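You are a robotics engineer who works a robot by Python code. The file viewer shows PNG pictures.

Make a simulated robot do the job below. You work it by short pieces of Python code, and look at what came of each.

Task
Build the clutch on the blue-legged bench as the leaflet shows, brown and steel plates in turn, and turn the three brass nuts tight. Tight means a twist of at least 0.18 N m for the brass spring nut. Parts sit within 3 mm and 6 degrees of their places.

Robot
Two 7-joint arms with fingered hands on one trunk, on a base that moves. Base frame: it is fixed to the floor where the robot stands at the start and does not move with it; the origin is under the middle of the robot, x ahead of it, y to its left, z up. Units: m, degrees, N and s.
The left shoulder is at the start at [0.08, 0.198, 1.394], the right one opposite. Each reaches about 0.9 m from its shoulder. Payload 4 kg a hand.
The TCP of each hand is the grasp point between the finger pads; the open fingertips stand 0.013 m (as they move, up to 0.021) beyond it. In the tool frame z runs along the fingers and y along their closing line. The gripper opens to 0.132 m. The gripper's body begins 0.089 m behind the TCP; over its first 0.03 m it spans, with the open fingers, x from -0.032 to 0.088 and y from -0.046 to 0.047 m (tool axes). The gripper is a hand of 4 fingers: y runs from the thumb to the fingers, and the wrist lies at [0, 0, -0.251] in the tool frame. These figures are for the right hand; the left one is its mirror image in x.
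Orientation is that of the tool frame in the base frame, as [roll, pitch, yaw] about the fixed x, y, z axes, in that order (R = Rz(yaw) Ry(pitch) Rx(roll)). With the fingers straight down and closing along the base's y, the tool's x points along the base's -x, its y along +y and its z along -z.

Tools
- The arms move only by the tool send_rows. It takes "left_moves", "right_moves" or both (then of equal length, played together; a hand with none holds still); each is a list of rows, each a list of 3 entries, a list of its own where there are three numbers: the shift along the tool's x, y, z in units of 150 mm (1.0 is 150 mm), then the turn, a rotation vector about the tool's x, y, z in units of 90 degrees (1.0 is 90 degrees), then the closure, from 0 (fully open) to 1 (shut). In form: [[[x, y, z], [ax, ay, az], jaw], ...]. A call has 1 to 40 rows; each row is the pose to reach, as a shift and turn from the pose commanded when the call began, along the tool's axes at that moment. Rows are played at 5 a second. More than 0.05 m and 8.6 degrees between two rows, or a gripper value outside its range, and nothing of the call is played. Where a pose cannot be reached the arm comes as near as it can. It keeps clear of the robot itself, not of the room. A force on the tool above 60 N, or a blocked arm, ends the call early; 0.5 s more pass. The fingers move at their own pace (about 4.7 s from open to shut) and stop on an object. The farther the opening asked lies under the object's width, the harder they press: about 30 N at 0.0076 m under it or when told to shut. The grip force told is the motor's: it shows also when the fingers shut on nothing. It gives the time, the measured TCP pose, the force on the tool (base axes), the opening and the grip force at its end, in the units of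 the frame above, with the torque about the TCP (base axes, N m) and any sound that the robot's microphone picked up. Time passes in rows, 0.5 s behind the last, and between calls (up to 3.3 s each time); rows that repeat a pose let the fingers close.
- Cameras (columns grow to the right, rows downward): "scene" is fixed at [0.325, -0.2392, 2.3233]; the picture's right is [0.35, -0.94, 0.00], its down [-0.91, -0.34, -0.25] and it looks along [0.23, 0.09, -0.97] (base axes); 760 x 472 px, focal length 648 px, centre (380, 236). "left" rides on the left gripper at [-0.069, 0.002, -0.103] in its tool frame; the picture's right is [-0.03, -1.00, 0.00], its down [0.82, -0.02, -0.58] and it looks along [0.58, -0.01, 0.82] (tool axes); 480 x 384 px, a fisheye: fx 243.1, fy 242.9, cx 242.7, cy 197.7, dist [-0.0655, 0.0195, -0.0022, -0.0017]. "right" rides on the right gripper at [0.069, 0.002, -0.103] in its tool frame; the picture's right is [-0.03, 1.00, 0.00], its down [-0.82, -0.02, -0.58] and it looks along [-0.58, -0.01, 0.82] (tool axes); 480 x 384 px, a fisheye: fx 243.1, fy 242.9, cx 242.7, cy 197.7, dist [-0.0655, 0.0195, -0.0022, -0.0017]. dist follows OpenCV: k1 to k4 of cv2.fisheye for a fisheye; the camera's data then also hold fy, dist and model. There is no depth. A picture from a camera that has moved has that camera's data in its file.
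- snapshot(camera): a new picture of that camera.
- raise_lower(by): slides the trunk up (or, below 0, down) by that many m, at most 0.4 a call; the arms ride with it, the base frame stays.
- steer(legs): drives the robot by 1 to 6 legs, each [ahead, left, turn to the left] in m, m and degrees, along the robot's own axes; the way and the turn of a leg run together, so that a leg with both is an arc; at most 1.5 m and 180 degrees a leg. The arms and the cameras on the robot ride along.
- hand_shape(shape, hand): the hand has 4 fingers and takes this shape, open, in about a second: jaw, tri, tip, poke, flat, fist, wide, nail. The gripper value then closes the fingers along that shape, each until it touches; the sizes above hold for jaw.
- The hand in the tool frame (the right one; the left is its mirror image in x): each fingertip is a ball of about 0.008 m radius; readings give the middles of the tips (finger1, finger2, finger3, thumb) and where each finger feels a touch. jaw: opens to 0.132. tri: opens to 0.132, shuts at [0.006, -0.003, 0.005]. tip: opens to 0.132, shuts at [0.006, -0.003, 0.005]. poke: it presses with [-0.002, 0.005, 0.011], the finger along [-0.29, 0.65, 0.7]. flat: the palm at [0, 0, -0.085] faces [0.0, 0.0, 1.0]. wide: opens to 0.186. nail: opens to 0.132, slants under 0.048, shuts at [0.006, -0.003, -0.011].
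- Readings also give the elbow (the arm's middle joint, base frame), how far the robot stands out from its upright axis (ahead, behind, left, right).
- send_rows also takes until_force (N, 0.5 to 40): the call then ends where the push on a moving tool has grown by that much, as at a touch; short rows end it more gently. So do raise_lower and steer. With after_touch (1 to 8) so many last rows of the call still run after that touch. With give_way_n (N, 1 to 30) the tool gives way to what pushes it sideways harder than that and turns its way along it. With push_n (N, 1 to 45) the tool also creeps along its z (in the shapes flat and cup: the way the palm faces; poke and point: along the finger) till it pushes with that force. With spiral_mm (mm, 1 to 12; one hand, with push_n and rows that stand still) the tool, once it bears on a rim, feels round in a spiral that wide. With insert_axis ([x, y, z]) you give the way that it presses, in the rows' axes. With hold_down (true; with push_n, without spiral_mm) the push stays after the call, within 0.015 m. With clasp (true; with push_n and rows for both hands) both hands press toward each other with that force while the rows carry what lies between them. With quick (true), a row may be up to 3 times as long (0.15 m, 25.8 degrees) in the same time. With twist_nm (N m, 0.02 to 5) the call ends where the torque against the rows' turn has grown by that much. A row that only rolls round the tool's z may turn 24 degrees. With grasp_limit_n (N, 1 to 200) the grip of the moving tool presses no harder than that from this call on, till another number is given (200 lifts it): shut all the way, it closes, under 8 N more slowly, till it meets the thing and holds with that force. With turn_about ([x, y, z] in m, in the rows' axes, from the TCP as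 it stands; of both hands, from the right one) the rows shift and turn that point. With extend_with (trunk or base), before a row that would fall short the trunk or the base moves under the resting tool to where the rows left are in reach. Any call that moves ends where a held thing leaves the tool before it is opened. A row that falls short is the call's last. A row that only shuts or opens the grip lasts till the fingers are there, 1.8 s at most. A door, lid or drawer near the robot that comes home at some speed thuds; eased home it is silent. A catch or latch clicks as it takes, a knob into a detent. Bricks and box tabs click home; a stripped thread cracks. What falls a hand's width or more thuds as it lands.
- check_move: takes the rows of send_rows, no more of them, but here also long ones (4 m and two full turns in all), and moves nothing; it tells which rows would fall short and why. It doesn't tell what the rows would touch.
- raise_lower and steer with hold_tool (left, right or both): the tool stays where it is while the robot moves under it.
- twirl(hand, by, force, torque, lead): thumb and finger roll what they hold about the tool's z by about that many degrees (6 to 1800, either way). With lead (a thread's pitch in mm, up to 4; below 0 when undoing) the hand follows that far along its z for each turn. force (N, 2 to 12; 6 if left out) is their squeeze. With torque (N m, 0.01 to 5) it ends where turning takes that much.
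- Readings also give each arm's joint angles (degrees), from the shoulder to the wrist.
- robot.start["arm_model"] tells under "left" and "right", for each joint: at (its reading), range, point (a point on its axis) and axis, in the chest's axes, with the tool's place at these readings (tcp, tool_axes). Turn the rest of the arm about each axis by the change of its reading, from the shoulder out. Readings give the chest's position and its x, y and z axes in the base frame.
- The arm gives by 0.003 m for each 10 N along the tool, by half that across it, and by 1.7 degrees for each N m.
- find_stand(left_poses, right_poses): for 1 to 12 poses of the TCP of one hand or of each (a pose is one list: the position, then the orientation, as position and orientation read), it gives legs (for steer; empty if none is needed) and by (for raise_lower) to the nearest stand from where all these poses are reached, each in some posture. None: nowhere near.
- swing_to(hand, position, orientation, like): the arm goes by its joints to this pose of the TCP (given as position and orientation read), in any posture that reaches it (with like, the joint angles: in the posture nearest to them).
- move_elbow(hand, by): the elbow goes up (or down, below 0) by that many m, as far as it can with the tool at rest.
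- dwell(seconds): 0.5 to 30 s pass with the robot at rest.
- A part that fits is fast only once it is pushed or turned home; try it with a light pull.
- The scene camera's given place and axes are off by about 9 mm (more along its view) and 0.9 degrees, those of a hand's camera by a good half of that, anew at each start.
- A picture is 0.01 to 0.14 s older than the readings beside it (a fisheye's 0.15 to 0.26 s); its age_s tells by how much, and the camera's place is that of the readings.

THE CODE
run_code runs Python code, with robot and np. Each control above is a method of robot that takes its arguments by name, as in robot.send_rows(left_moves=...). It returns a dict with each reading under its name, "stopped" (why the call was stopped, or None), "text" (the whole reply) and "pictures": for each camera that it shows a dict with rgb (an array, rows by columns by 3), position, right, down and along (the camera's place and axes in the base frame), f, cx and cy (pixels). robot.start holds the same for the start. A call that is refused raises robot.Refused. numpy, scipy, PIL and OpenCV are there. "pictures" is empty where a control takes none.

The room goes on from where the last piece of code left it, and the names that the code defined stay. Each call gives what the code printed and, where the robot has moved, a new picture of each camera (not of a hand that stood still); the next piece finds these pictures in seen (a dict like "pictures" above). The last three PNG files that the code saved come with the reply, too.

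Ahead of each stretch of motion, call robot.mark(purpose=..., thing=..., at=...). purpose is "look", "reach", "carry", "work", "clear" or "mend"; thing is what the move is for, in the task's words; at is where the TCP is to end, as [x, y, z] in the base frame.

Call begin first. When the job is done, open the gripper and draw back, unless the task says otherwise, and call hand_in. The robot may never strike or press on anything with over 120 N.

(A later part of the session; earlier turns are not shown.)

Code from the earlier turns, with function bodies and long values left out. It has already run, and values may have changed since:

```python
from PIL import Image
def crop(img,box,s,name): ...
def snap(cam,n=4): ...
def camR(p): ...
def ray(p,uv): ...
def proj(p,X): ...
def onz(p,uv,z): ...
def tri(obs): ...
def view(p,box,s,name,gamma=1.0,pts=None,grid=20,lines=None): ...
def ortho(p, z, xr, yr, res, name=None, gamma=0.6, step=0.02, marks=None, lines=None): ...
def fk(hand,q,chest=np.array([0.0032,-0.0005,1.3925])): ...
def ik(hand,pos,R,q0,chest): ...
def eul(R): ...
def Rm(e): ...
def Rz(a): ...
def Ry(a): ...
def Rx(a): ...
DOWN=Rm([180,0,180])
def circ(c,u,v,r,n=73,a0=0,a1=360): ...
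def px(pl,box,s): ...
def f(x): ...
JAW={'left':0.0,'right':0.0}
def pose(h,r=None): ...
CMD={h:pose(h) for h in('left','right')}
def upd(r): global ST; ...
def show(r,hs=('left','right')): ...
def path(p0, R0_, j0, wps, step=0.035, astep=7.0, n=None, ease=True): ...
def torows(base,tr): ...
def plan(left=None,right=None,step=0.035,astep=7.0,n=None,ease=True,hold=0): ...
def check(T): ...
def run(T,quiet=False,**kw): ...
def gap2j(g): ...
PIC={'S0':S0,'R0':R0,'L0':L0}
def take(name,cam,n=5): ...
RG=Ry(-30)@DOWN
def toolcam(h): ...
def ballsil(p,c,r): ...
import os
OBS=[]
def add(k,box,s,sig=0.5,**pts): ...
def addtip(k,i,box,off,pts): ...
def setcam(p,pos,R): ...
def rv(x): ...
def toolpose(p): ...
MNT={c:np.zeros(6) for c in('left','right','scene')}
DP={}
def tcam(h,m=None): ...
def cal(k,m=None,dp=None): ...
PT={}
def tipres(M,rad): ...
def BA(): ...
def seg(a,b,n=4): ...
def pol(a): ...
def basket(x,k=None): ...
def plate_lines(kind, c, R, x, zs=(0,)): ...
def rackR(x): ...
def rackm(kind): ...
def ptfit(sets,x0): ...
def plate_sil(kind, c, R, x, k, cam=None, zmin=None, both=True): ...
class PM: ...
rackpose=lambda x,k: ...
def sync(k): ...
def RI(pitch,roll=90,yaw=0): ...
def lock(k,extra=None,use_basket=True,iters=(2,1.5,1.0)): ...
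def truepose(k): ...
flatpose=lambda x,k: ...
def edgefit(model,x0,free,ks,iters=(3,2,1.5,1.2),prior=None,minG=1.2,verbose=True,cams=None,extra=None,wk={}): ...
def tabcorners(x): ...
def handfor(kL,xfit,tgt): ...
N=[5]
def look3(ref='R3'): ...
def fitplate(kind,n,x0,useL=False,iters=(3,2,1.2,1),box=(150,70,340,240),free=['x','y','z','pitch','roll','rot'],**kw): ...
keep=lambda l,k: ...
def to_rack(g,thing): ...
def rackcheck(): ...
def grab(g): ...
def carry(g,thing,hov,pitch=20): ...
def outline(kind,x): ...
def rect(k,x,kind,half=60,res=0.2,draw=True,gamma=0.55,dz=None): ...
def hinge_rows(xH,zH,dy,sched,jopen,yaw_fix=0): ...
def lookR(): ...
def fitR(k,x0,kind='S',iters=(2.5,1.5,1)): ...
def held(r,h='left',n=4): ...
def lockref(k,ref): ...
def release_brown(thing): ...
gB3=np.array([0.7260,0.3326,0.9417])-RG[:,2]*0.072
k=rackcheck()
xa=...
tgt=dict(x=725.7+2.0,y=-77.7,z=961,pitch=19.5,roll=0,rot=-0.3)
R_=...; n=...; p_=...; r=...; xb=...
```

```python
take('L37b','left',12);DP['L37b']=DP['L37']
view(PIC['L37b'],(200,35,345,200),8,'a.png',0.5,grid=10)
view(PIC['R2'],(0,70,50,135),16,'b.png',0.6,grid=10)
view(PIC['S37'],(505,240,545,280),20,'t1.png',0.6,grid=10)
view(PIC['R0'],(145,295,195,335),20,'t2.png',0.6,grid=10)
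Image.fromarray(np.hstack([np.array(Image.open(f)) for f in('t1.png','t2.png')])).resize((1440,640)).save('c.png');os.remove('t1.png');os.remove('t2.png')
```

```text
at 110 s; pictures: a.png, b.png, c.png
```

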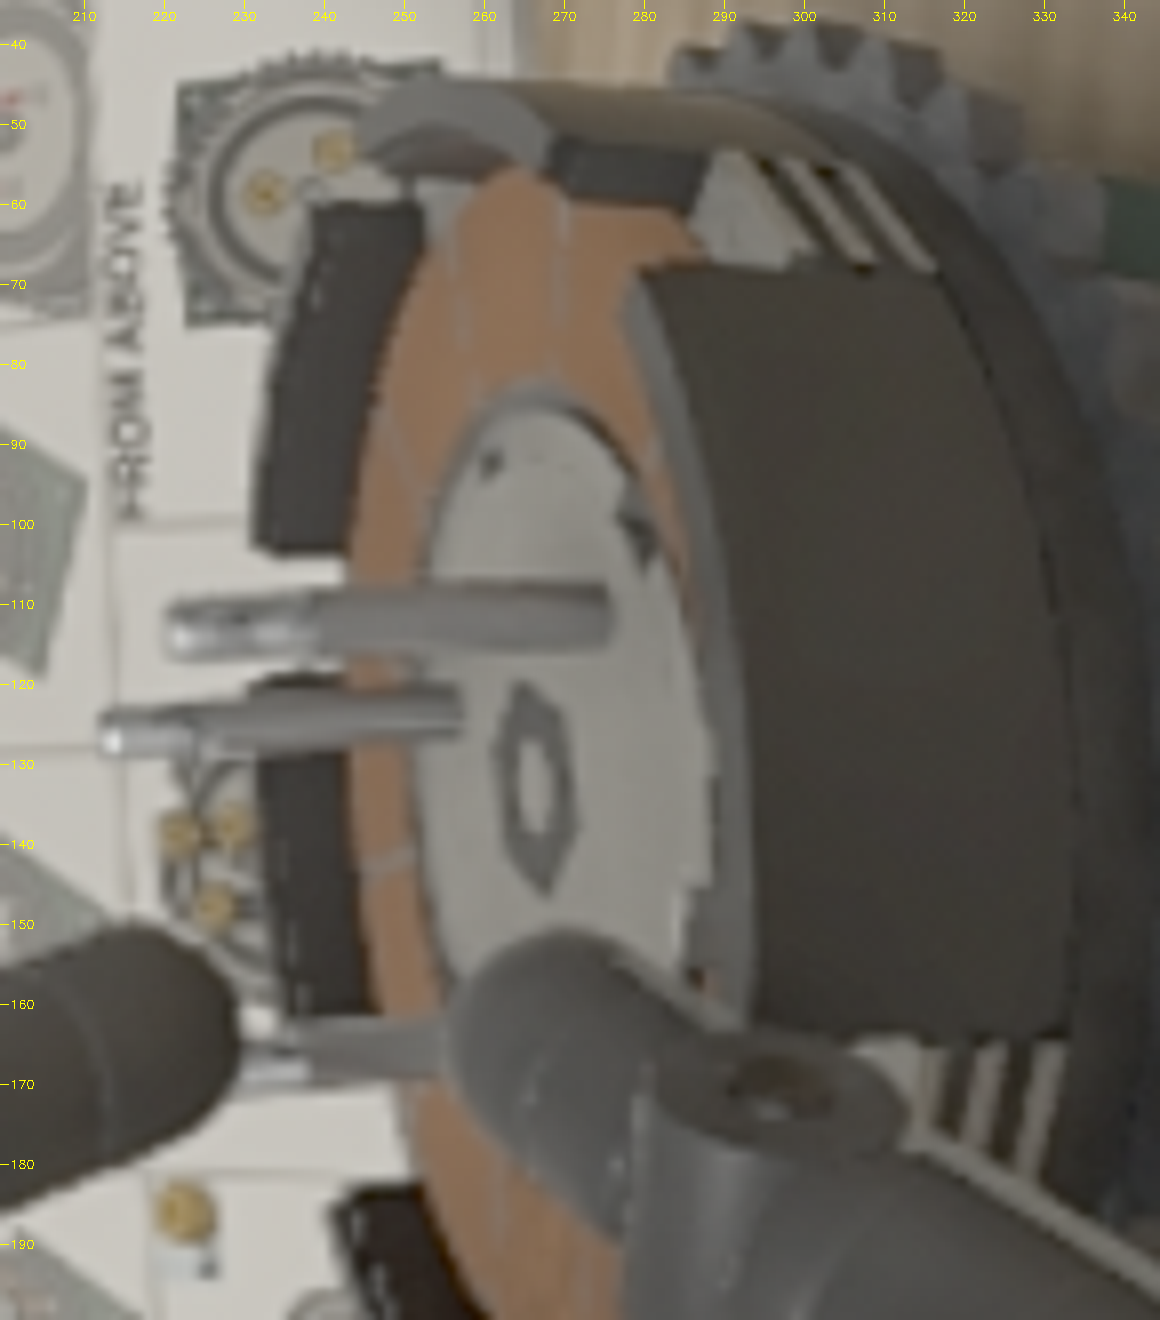

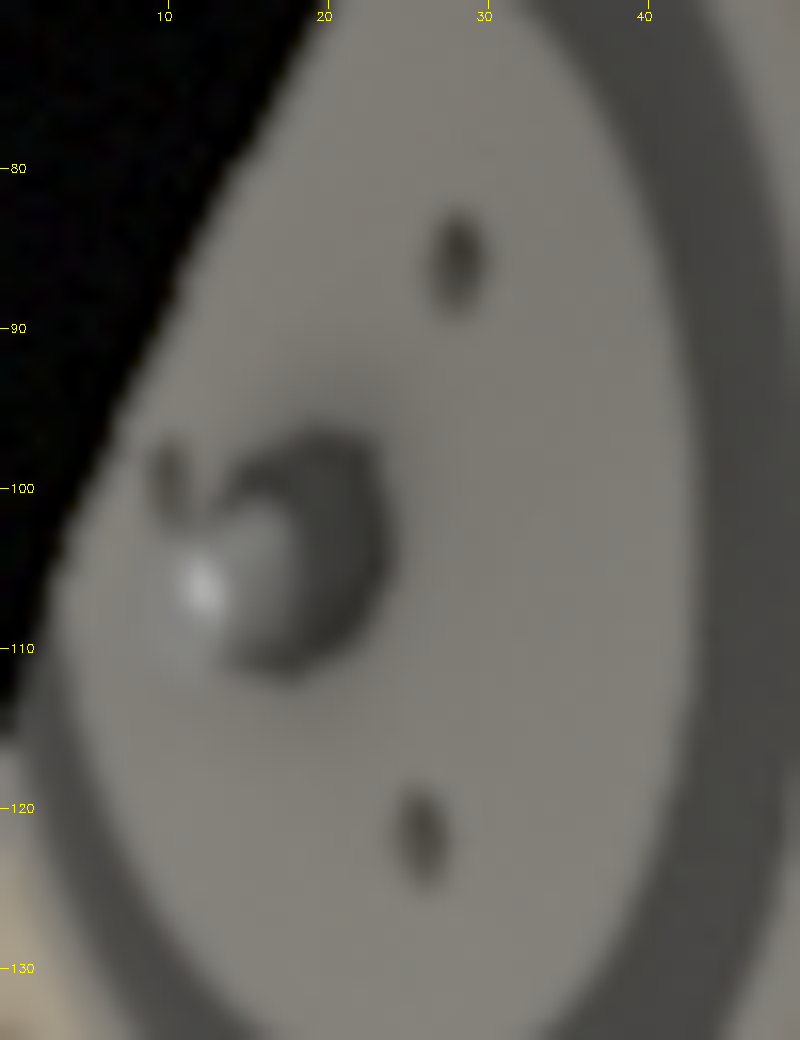

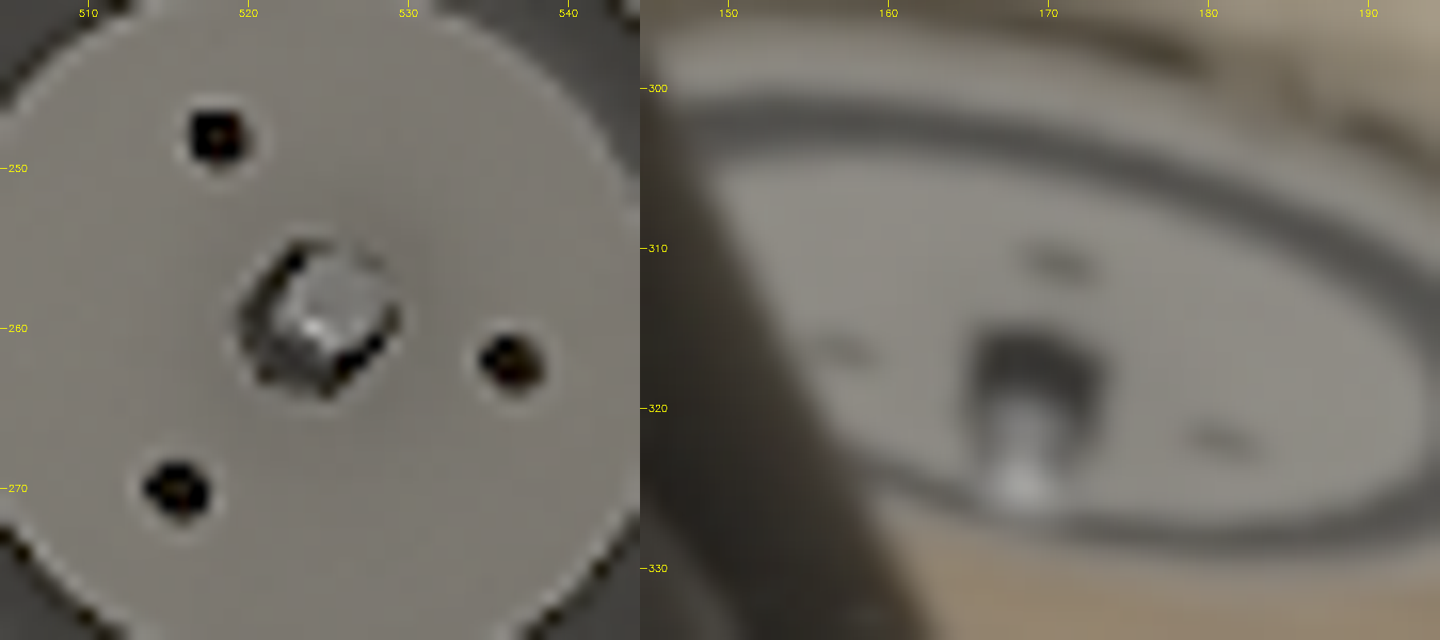

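```python
cs=cal('S37');H=onz(cs,[(518.1,248.1),(515.6,270.0),(536.45,262.2)],0.8773);cp=H.mean(0);print(H,cp,np.degrees(np.arctan2(*(H-cp)[:,[1,0]].T)),np.linalg.norm(H-cp,axis=1))
print('screw top',tri([(cs,(525.6,257.6)),(cal('R2'),(10.5,107)),(cal('R0'),(168.3,325.8))]))
sync('L37');sync('R37')
robot.mark(purpose='reach',thing='pressure plate',at=[cp[0],cp[1],0.895])
r=upd(robot.hand_shape(shape='tip',hand='right'));JAW['right']=0.0;print(r['right_fingertips'],r['right_finger_gap'])
def RDn(a): return Rz(a)@DOWN
Rp=RDn(99.5);pp=np.array([cp[0],cp[1],0.935])-Rp@[0.006,-0.003,0]
T=plan(left=[([0.592,0.005,0.98],RI(16,90,-30),0.0)],right=[([pp[0],pp[1]+0.03,0.99],Rx(3)@RDn(98),gap2j(0.045)),(pp,Rp,gap2j(0.04),0.02)],step=0.025)
T['right']=[(a,b,min(gap2j(0.04),0.045*(i+1))) for i,(a,b,c) in enumerate(T['right'])]
check(T);r=run(T);print(r['right_fingertips'])
def lookR0():
    N[0]+=1;k='R%d'%N[0];take(k,'right');cal(k);P_,R_=truepose(k);print(k,'tool',P_,eul(R_));return k
k=lookR0();view(PIC[k],(100,30,390,300),4.5,'a.png',0.6)
```

```text
[[ 0.7473 -0.4327  0.8773]
 [ 0.6962 -0.4414  0.8773]
 [ 0.7292 -0.4814  0.8773]] [ 0.7242 -0.4518  0.8773] [ 39.7057 159.5963 -80.5231] [0.03   0.0299 0.03  ]
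screw top (array([ 0.7242, -0.452 ,  0.9001]), [array([0. , 0.4]), array([-0.6,  0.9]), array([ 0.3, -0.3])])
[[0.0174, 0.074, 0.0043], [-0.018, 0.074, 0.0053], [-0.0181, -0.0734, 0.0053], [0.0176, -0.0734, 0.005]] 0.1285
left hand would fall short: row 16 (row 16: joint 2, 5 at its end (1 is at the shoulder); short by 0.004 m and 1.0 degrees; another posture of the arm reaches the last pose; with extend_with the robot looks for a place from which the rows are in reach)
left fingertips at the last pose, as now bent (base frame): [[0.591, -0.014, 0.993], [0.609, 0.017, 0.993], [0.602, 0.021, 0.965], [0.583, -0.011, 0.966]]
right fingertips at the last pose, as now bent (base frame): [[0.649, -0.474, 0.928], [0.644, -0.438, 0.928], [0.79, -0.415, 0.928], [0.795, -0.45, 0.928]]
t 114.3 stopped: None
  left [0.5926 0.0015 0.9802] [105.9, -0.2, 61.1] F [-0.5, -0.4, 0.5] T [0.01, 0.01, 0.03] gap 0.1163 grip 0.1
  right [ 0.719  -0.4451  0.9318] [180.0, 0.3, -80.8] F [0.7, -0.7, -0.5] T [0.01, -0.02, 0.0] gap 0.0366 grip 0.0
   left hand out of reach, approached as far as the arm can : row 16 (row 16: joint 2, 5 at its end (1 is at the shoulder); short by 0.004 m and 1.0 degrees)
   left joints allow a turn about the tool's z of : [50.0, -330.0]
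   right joints allow a turn about the tool's z of : [250.0, -100.0]
  meas-cmd left [ 0.6 -3.5  0.2] [ 0.12 -0.19  1.1 ] 
  meas-cmd right [-1.2765  1.2887 -3.2   ] [ 0.3   0.05 -0.3 ] 
[[0.0183, 0.0261, 0.0052], [-0.0176, 0.0261, 0.0054], [-0.0178, -0.0258, 0.0049], [0.0183, -0.0251, 0.0049]]
R38 tool [ 0.7189 -0.4457  0.9329] [179.9802   0.3187 -80.739 ]
at 114 s; pictures: scene, right, left, a.png
```

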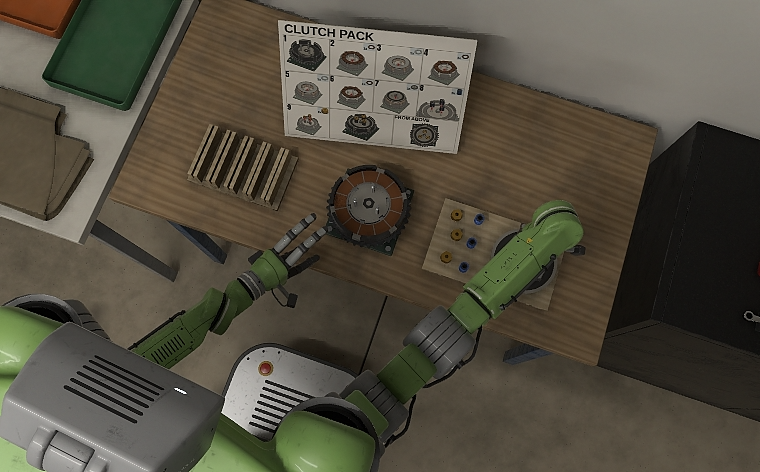

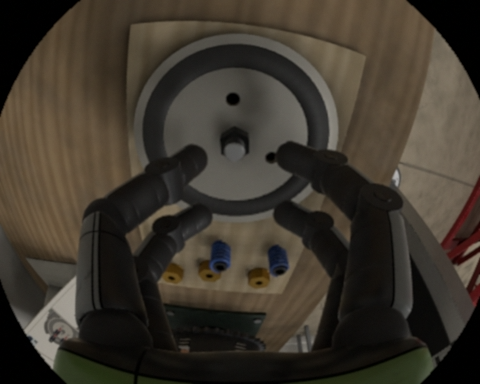

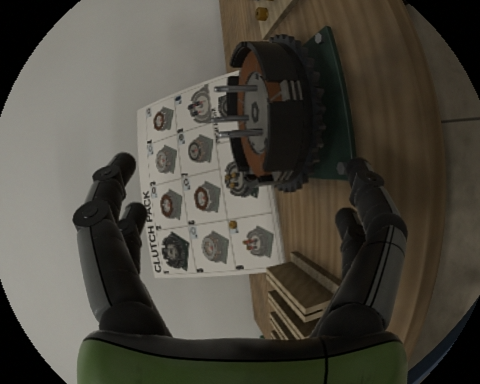

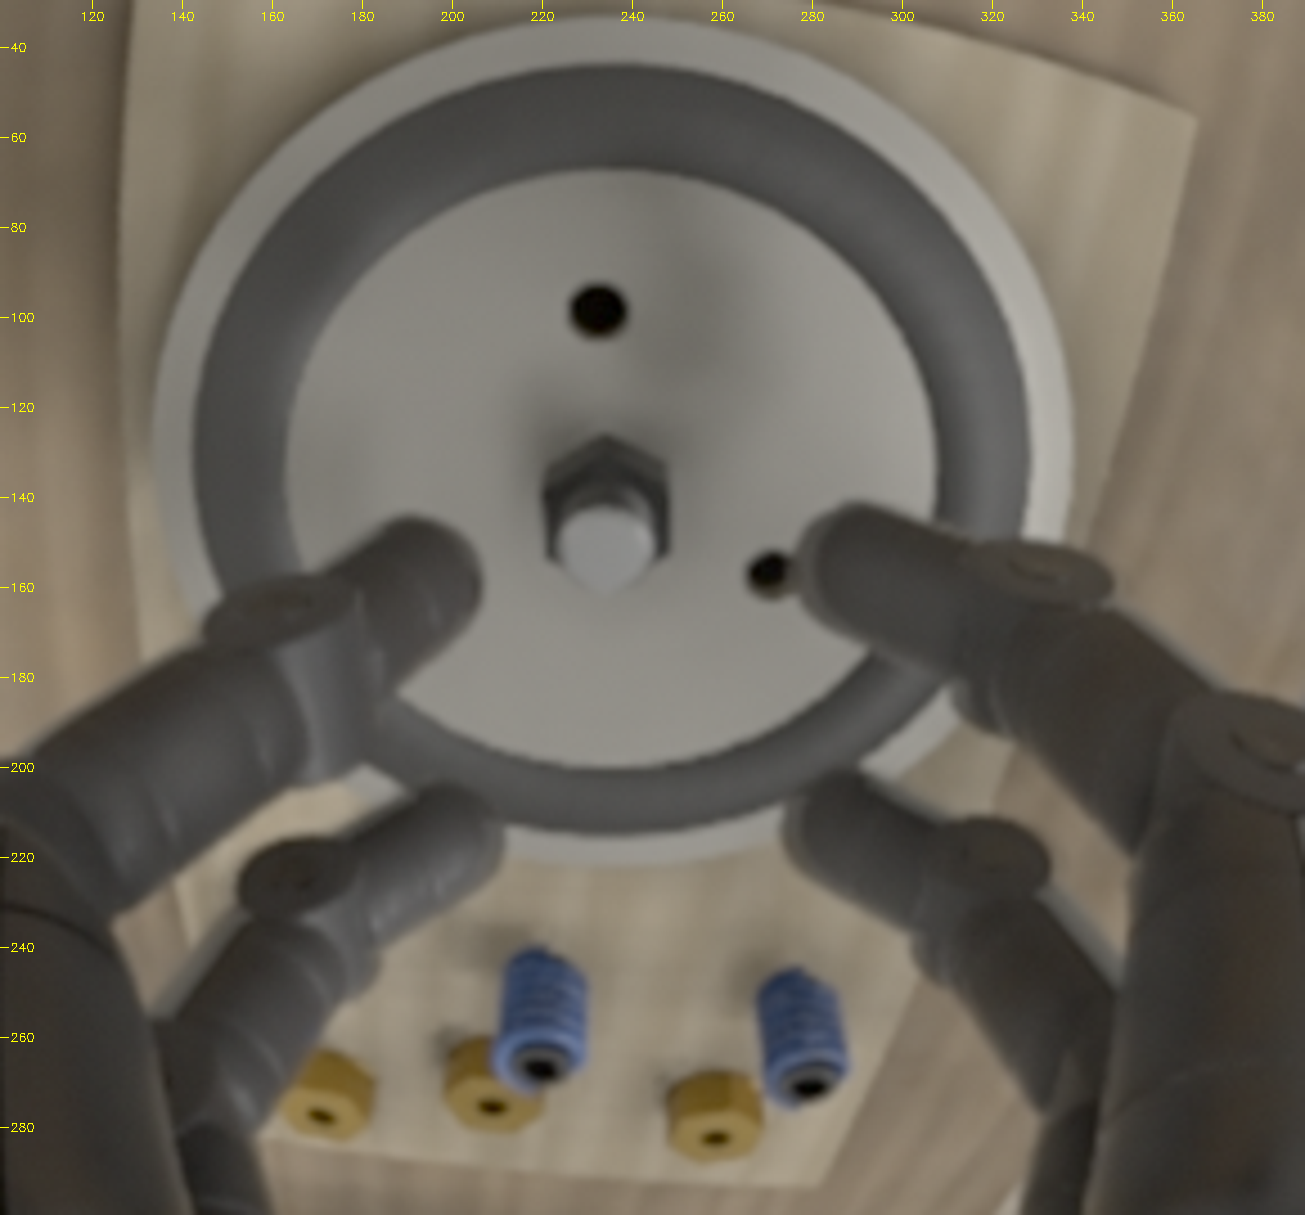

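```python
sync(k);take('L38','left');lock('L38');sync('L38')
add('R38',(100,30),4.5,h2=(599,311),h0=(772,574),sp1=(541,1069),sp0=(809,1087),n2=(321,1116),n1=(492,1107),n0=(715,1138))
add('R38',(100,30),4.5,1.0,tNL=(818,1188),kn=(606,548))
OBS.append(('S0','h2',np.array([536.45,262.2]),0.3));OBS.append(('S0','kn',np.array([525.6,257.8]),0.6));OBS.append(('R2','h2',np.array([10.2,99.9]),0.6));OBS.append(('R2','kn',np.array([10.3,107.5]),1.0));OBS.append(('R0','kn',np.array([168.3,325.8]),0.8))
MNT0={a:b.copy() for a,b in MNT.items()};DP0={a:b.copy() for a,b in DP.items()};PT0=dict(PT)
BA()
```

```text
lock L38 [-0.38 -0.02 -0.85  0.   -0.02 -0.03]
L0 {} rms 0.17
L1 {'sB': (-0.1, -1.1), 'tNL': (0.7, 0.1)} rms 0.31
L2 {'sB': (1.1, -0.8)} rms 0.33
L3 {} rms 0.11
R0 {'tNL': (0.3, -0.7), 'n0': (0.2, 1.3), 'lfR': (0.1, 0.6)} rms 0.51
R1 {'sC': (-0.7, -0.3)} rms 0.26
R2 {'tNL': (-0.7, 0.8)} rms 0.29
R3 {} rms 0.21
R38 {'tNL': (0.8, -0.1)} rms 0.23
S0 {} rms 0.16
{'left': array([-9.4288, -0.2954, -6.0465, -0.0505,  0.206 , -0.0602]), 'right': array([ 1.3623,  0.6579, -0.9719, -0.2408,  0.2597,  0.2066]), 'scene': array([-0.0203,  1.5414,  3.7685, -0.3199,  0.272 , -1.4185])} 0.008133081107288746 
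sd [0.46 0.38 0.6  0.11 0.19 0.09 0.39 0.57 0.51 0.17 0.15 0.09 5.97 6.2  3.26 0.23 0.24 0.11]
{'L0': array([ 0.39, -0.13,  0.11, -0.01, -0.03, -0.  ]), 'L1': array([ 0.1 , -0.09,  0.12, -0.03, -0.01,  0.01]), 'L2': array([-0.65,  0.13, -0.08,  0.03,  0.08, -0.11]), 'L3': array([ 0.16,  0.27, -0.13,  0.04, -0.01,  0.04]), 'R0': array([-0.02,  0.13,  0.13,  0.02, -0.04,  0.01]), 'R1': array([ 0.1 , -0.4 ,  0.03, -0.02, -0.01, -0.03]), 'R2': array([-0.28, -0.08,  0.18,  0.02, -0.01, -0.01]), 'R3': array([ 0.16, -0.08, -0.26, -0.03, -0.02, -0.  ]), 'R38': array([-0.03,  0.24, -0.11, -0.02,  0.  ,  0.04])}
bFL [ 0.7981 -0.0057  0.8616]
bFR [ 0.7975 -0.1502  0.8628]
bNL [ 0.6538 -0.005   0.8612]
bNR [ 0.6535 -0.1494  0.8621]
cFL [0.8102 0.0077 0.8531]
cNL [0.6414 0.0074 0.8513]
cNR [ 0.641  -0.1617  0.8521]
h0 [ 0.6962 -0.4425  0.8767]
h1 [ 0.7473 -0.4337  0.877 ]
h2 [ 0.7292 -0.4824  0.8772]
hub [ 0.7259 -0.0776  0.9202]
icon [0.9038 0.0925 0.927 ]
kn [ 0.7242 -0.4534  0.899 ]
lfL [0.8405 0.1801 0.8518]
lfR [ 0.9312 -0.2309  0.8557]
n0 [ 0.6772 -0.283   0.873 ]
n1 [ 0.7352 -0.2894  0.8734]
n2 [ 0.7808 -0.2754  0.8736]
rkNR [0.6562 0.1279 0.8568]
sA [ 0.7555 -0.0778  0.9667]
sB [ 0.7102 -0.0507  0.9661]
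sC [ 0.7101 -0.1031  0.9676]
sp0 [ 0.6646 -0.3275  0.8889]
sp1 [ 0.7242 -0.3272  0.8888]
sp2 [ 0.7846 -0.3284  0.8888]
tFL [ 0.8144 -0.2386  0.8597]
tNL [ 0.6345 -0.2376  0.859 ]
at 114 s; pictures: none, as the robot has not moved
```

```python
PT1=dict(PT);MNT.update(MNT0);DP.update(DP0);PT.update(PT0)
view(PIC['R38'],(205,85,285,170),12,'a.png',0.5,grid=10)
take('L38b','left',12);DP['L38b']=DP['L38']
view(PIC['L38b'],(205,70,310,150),12,'b.png',0.6,grid=10)
c=cal('R19')
def width(c,a,b,z): X=onz(c,[a,b],z);return X.mean(0),np.linalg.norm(X[0]-X[1])
print(width(c,*px([(937,503),(1046,503)],(150,100),7),0.967))
print(width(c,*px([(835,215),(922,210)],(150,100),7),0.9202))
```

```text
(array([ 0.7099, -0.1028,  0.967 ]), np.float64(0.006285830283570722))
(array([ 0.7105, -0.1038,  0.9202]), np.float64(0.00705777146720789))
at 114 s; pictures: a.png, b.png
```

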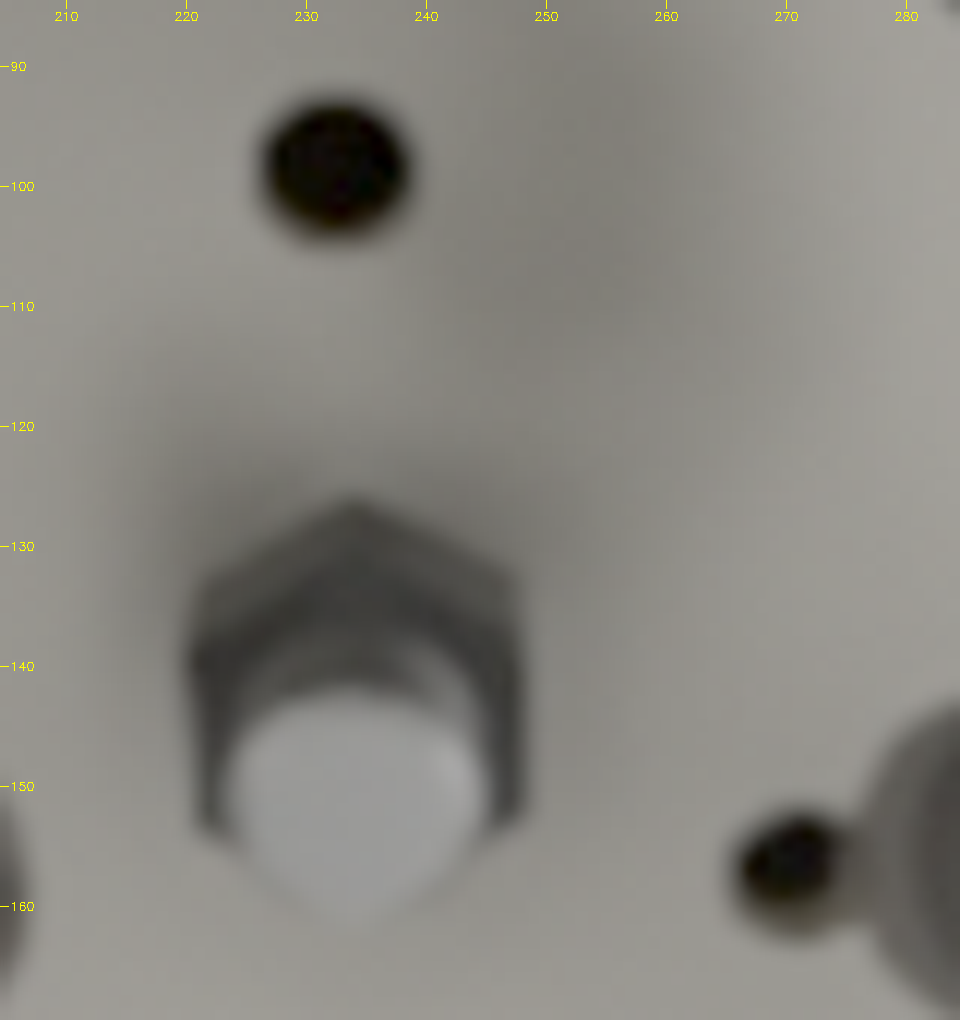

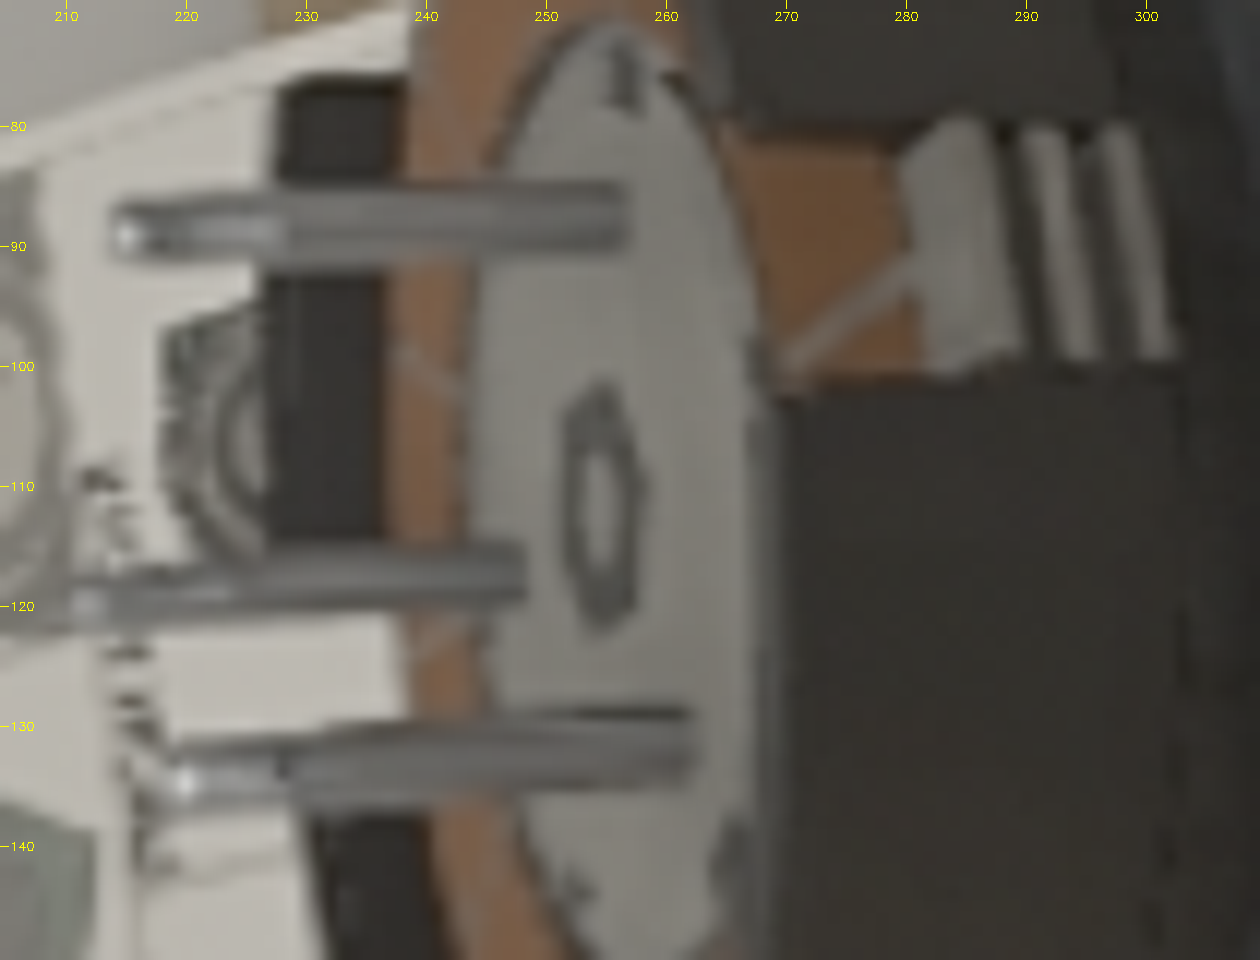

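```python
c=cal('R38');b=(205,85)
print('hole',width(c,*px([(258,165),(414,165)],b,12),0.8773))
print('hex corner',onz(c,px([(355,495)],b,12),0.8773),[onz(c,px([(355,562)],b,12),z) for z in(0.884,0.886,0.888)])
print('hexAF',width(c,*px([(190,745),(528,735)],b,12),0.886),'screw',width(c,*px([(224,803),(490,803)],b,12),0.899))
Hs=onz(c,px([(599,311),(772,574)],(100,30),4.5),0.8773);print(Hs)
cp=np.array([0.7243,-0.4528,0.8935]);PO=np.array([0.0168,0,0.0045])
Rp=RDn(99.5);gp=cp-Rp@PO
r=run(plan(right=[(gp+[0,0,0.018],Rp,gap2j(0.033)),(gp,Rp,gap2j(0.03))],step=0.01));print(r['right_fingertips'])
k=lookR0();tc=tcam('right')
view(PIC[k],(160,80,330,250),7,'a.png',0.55,pts=proj(tc,[PO+[0,0,-0.0055],PO+[0.03,0,0.0162]]))
```

```text
hole (array([ 0.7293, -0.4827,  0.8773]), np.float64(0.008541301293362948))
hex corner [[ 0.7258 -0.4632  0.8773]] [array([[ 0.7254, -0.4615,  0.884 ]]), array([[ 0.7255, -0.4622,  0.886 ]]), array([[ 0.7255, -0.4629,  0.888 ]])]
hexAF (array([ 0.724 , -0.4516,  0.886 ]), np.float64(0.01891079451019085)) screw (array([ 0.724 , -0.4536,  0.899 ]), np.float64(0.013723177606592626))
[[ 0.7291 -0.4824  0.8773]
 [ 0.6963 -0.4428  0.8773]]
t 116.6 stopped: None
  right [ 0.723  -0.4341  0.8978] [180.0, -0.2, -80.7] F [0.5, 0.1, 0.0] T [0.03, 0.03, 0.02] gap 0.0316 grip 0.0
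   right joints allow a turn about the tool's z of : [240.0, -100.0]
  meas-cmd right [ 1.4728  2.1304 -0.2   ] [-0.2  -0.03 -0.2 ] 
[[0.0182, 0.0227, 0.0055], [-0.0179, 0.0231, 0.004], [-0.0178, -0.0228, 0.0041], [0.0181, -0.0228, 0.005]]
R39 tool [ 0.7225 -0.4342  0.8984] [179.9993  -0.1723 -80.6786]
at 117 s; pictures: scene, right, a.png
```

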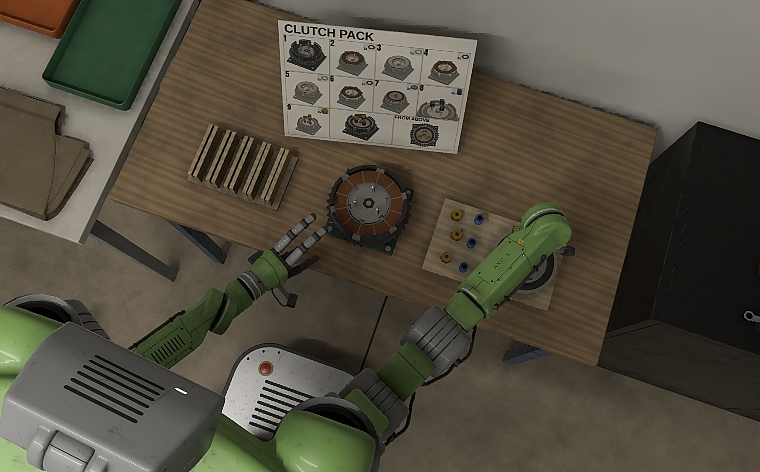

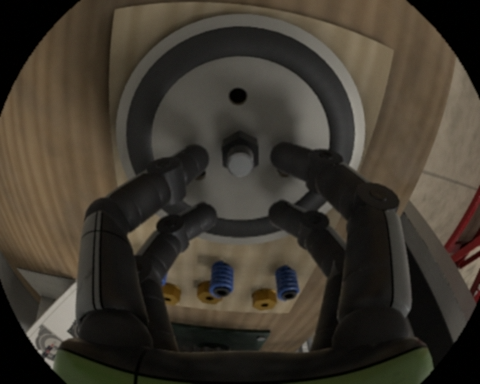

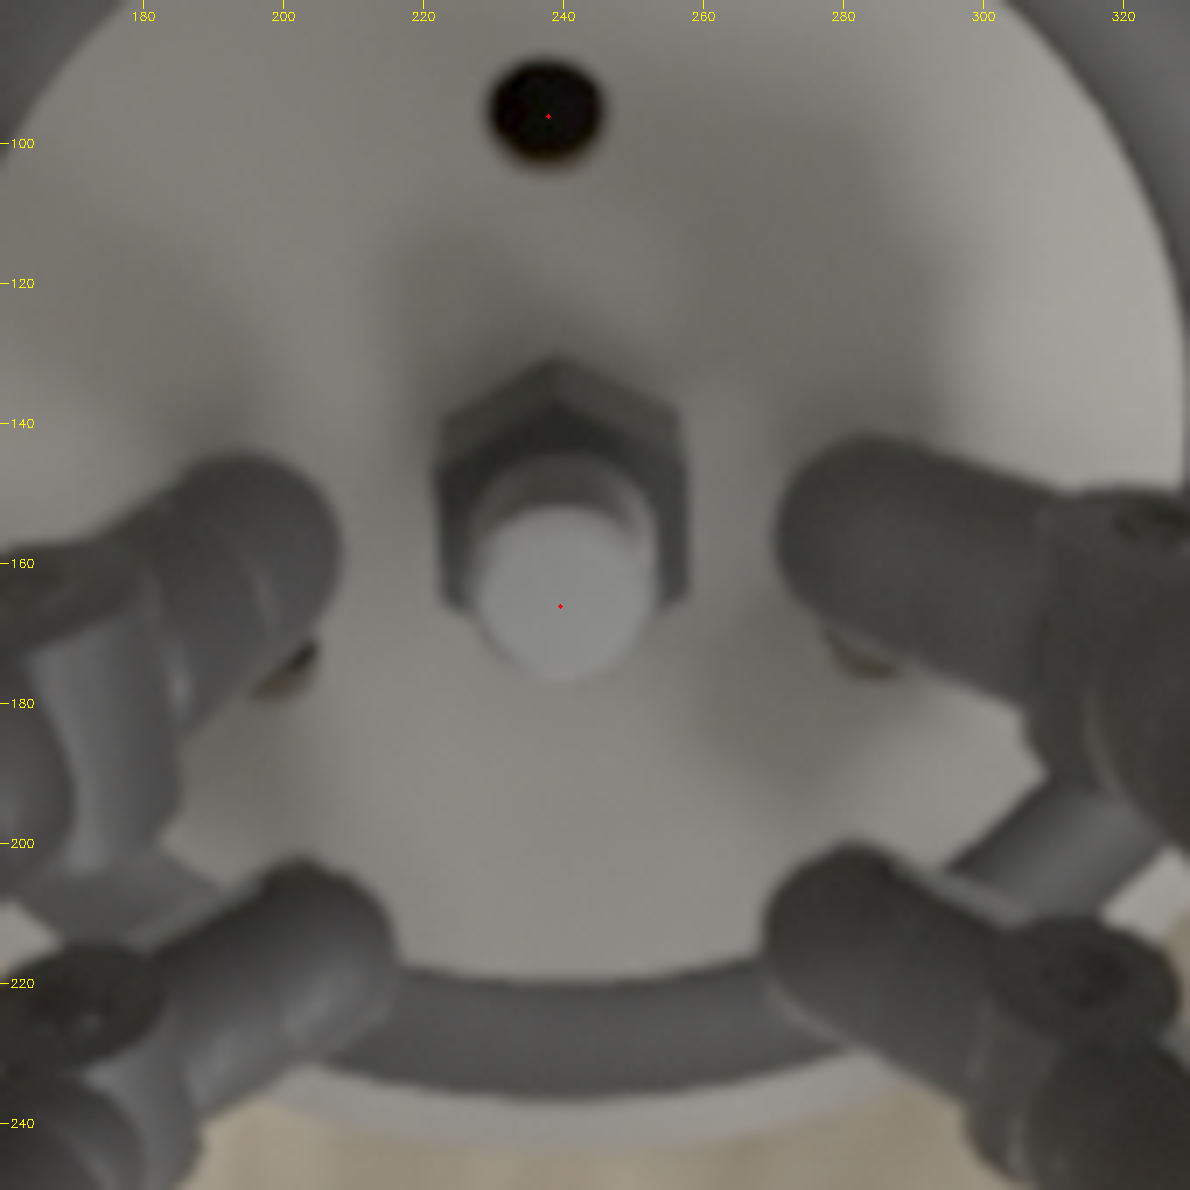

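```python
sync(k);p_,R_=CMD['right']
r=run({'right':[(p_,R_,1.0)]*2});print(r['right_fingertips'])
k=lookR0()
view(PIC[k],(130,80,360,280),6,'a.png',0.55,pts=proj(tc,[PO+[0,0,-0.0055],PO+[0.03,0,0.0162]]))
```

```text
t 118.9 stopped: None
  right [ 0.723  -0.434   0.8982] [180.0, -0.2, -80.7] F [-0.7, -1.0, 0.8] T [-0.04, 0.02, -0.01] gap 0.0072 grip 8.9
   left_mean force : [0.0, -0.16, -0.09]
   right_mean force : [0.07, 0.06, 0.37]
   right_touch : [[0.0175, 0.0074, 0.0069], None, None, [0.0188, -0.0079, 0.0061]]
   right joints allow a turn about the tool's z of : [240.0, -100.0]
  meas-cmd right [ 0.4768  0.2467 -0.2465] [-0.03 -0.01 -0.02] 
[[0.0175, 0.0129, 0.0043], [-0.0175, 0.0061, 0.0051], [-0.0172, -0.006, 0.0053], [0.0181, -0.0115, 0.0047]]
R40 tool [ 0.7225 -0.4341  0.8988] [179.9979  -0.1835 -80.6795]
at 119 s; pictures: scene, right, a.png
```

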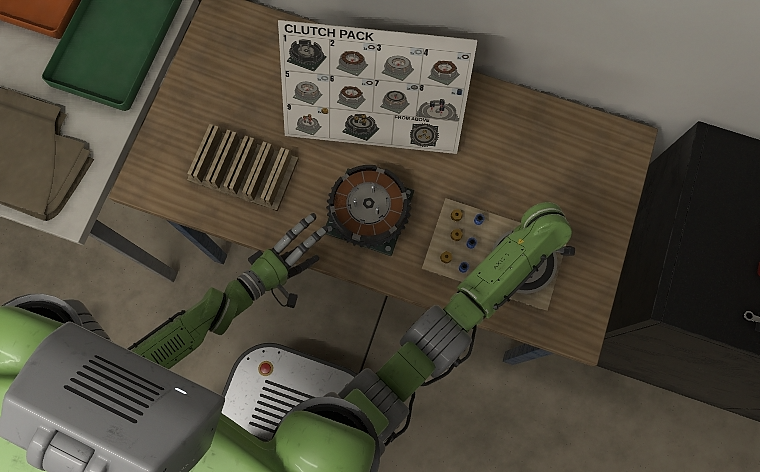

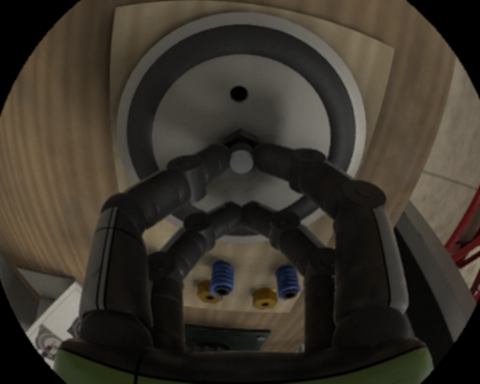

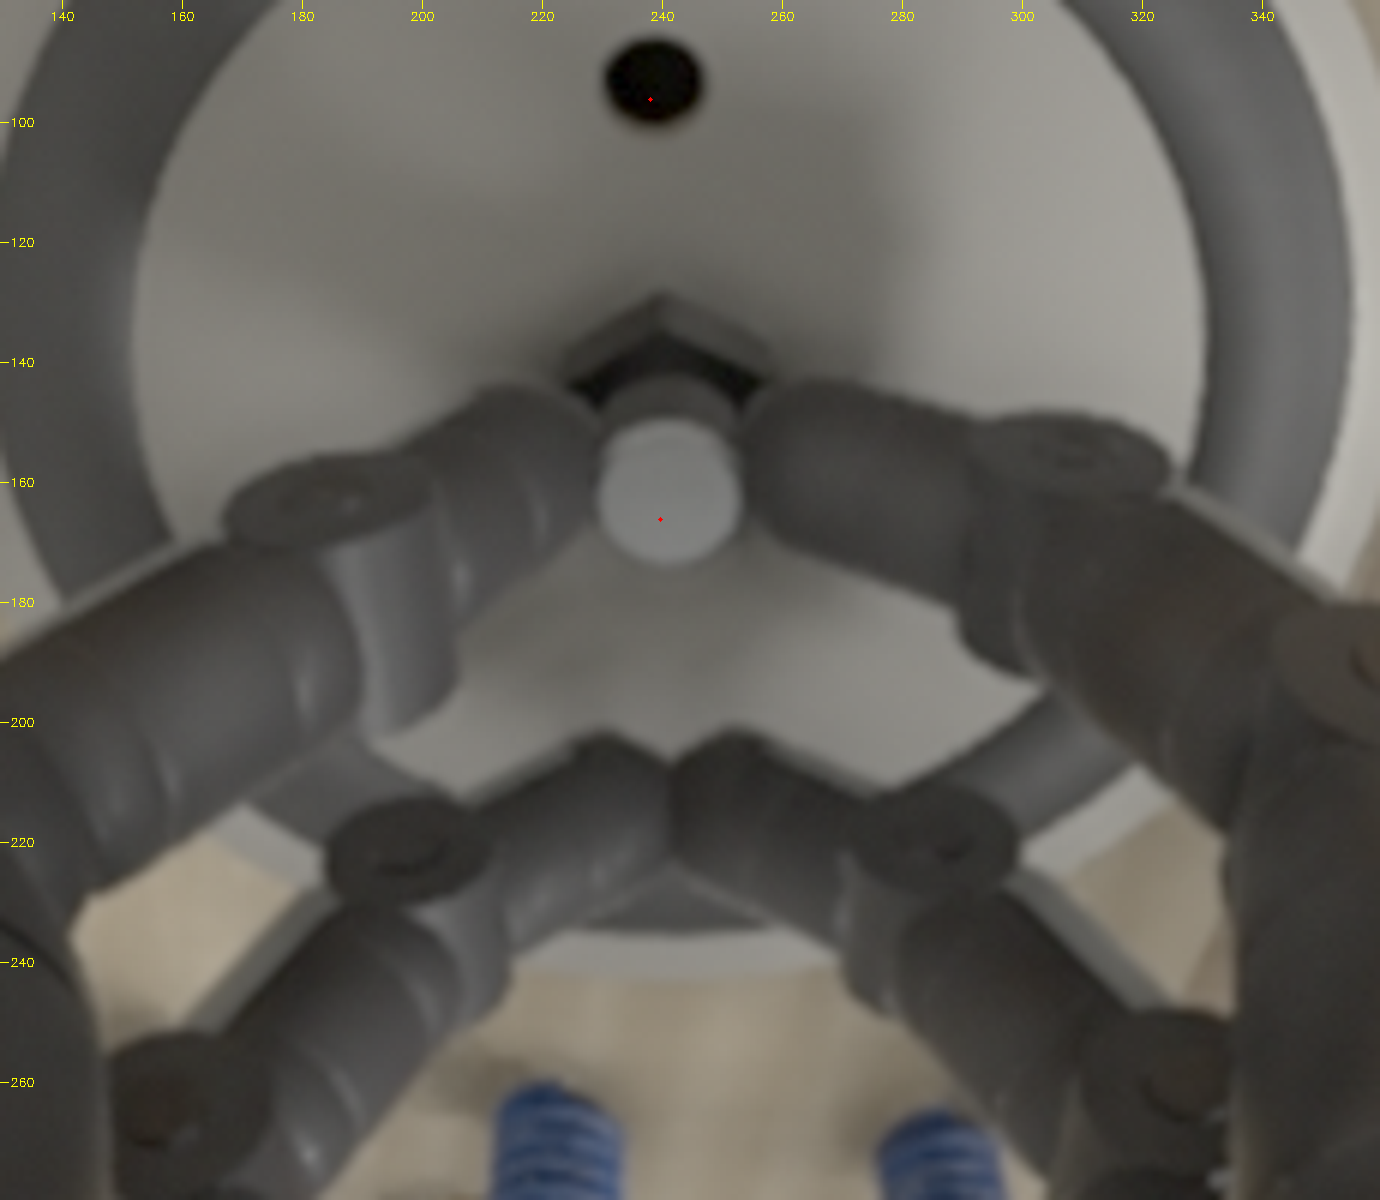

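```python
robot.mark(purpose='carry',thing='pressure plate',at=[0.735,-0.061,0.955])
p_,R_=CMD['right']
r=run({'right':[(p_+[0,0,d],R_,1.0) for d in(0.001,0.004,0.009,0.015,0.02)]});print(r['right_fingertips'])
k=lookR0()
view(PIC[k],(100,0,380,280),5,'a.png',0.55,pts=proj(tc,[PO+[0,0,-0.0055],PO+[0.03,0,0.0162]]))
```

```text
t 120.4 stopped: None
  right [ 0.7221 -0.4363  0.9175] [180.0, -0.1, -80.7] F [0.9, -0.5, -2.8] T [0.04, 0.03, -0.01] gap 0.0052 grip 20.2
   right_touch : [[0.0189, 0.0062, 0.0053], None, None, [0.0175, -0.0059, 0.0055]]
   right joints allow a turn about the tool's z of : [250.0, -100.0]
  meas-cmd right [-0.4232 -2.0533 -0.9465] [ 0.07  0.01 -0.02] 
[[0.0184, 0.0123, 0.0043], [-0.018, 0.0041, 0.004], [-0.0178, -0.0048, 0.0046], [0.0175, -0.0117, 0.0054]]
R41 tool [ 0.7225 -0.4354  0.9185] [-179.9994    0.0123  -80.6724]
at 120 s; pictures: scene, right, a.png
```

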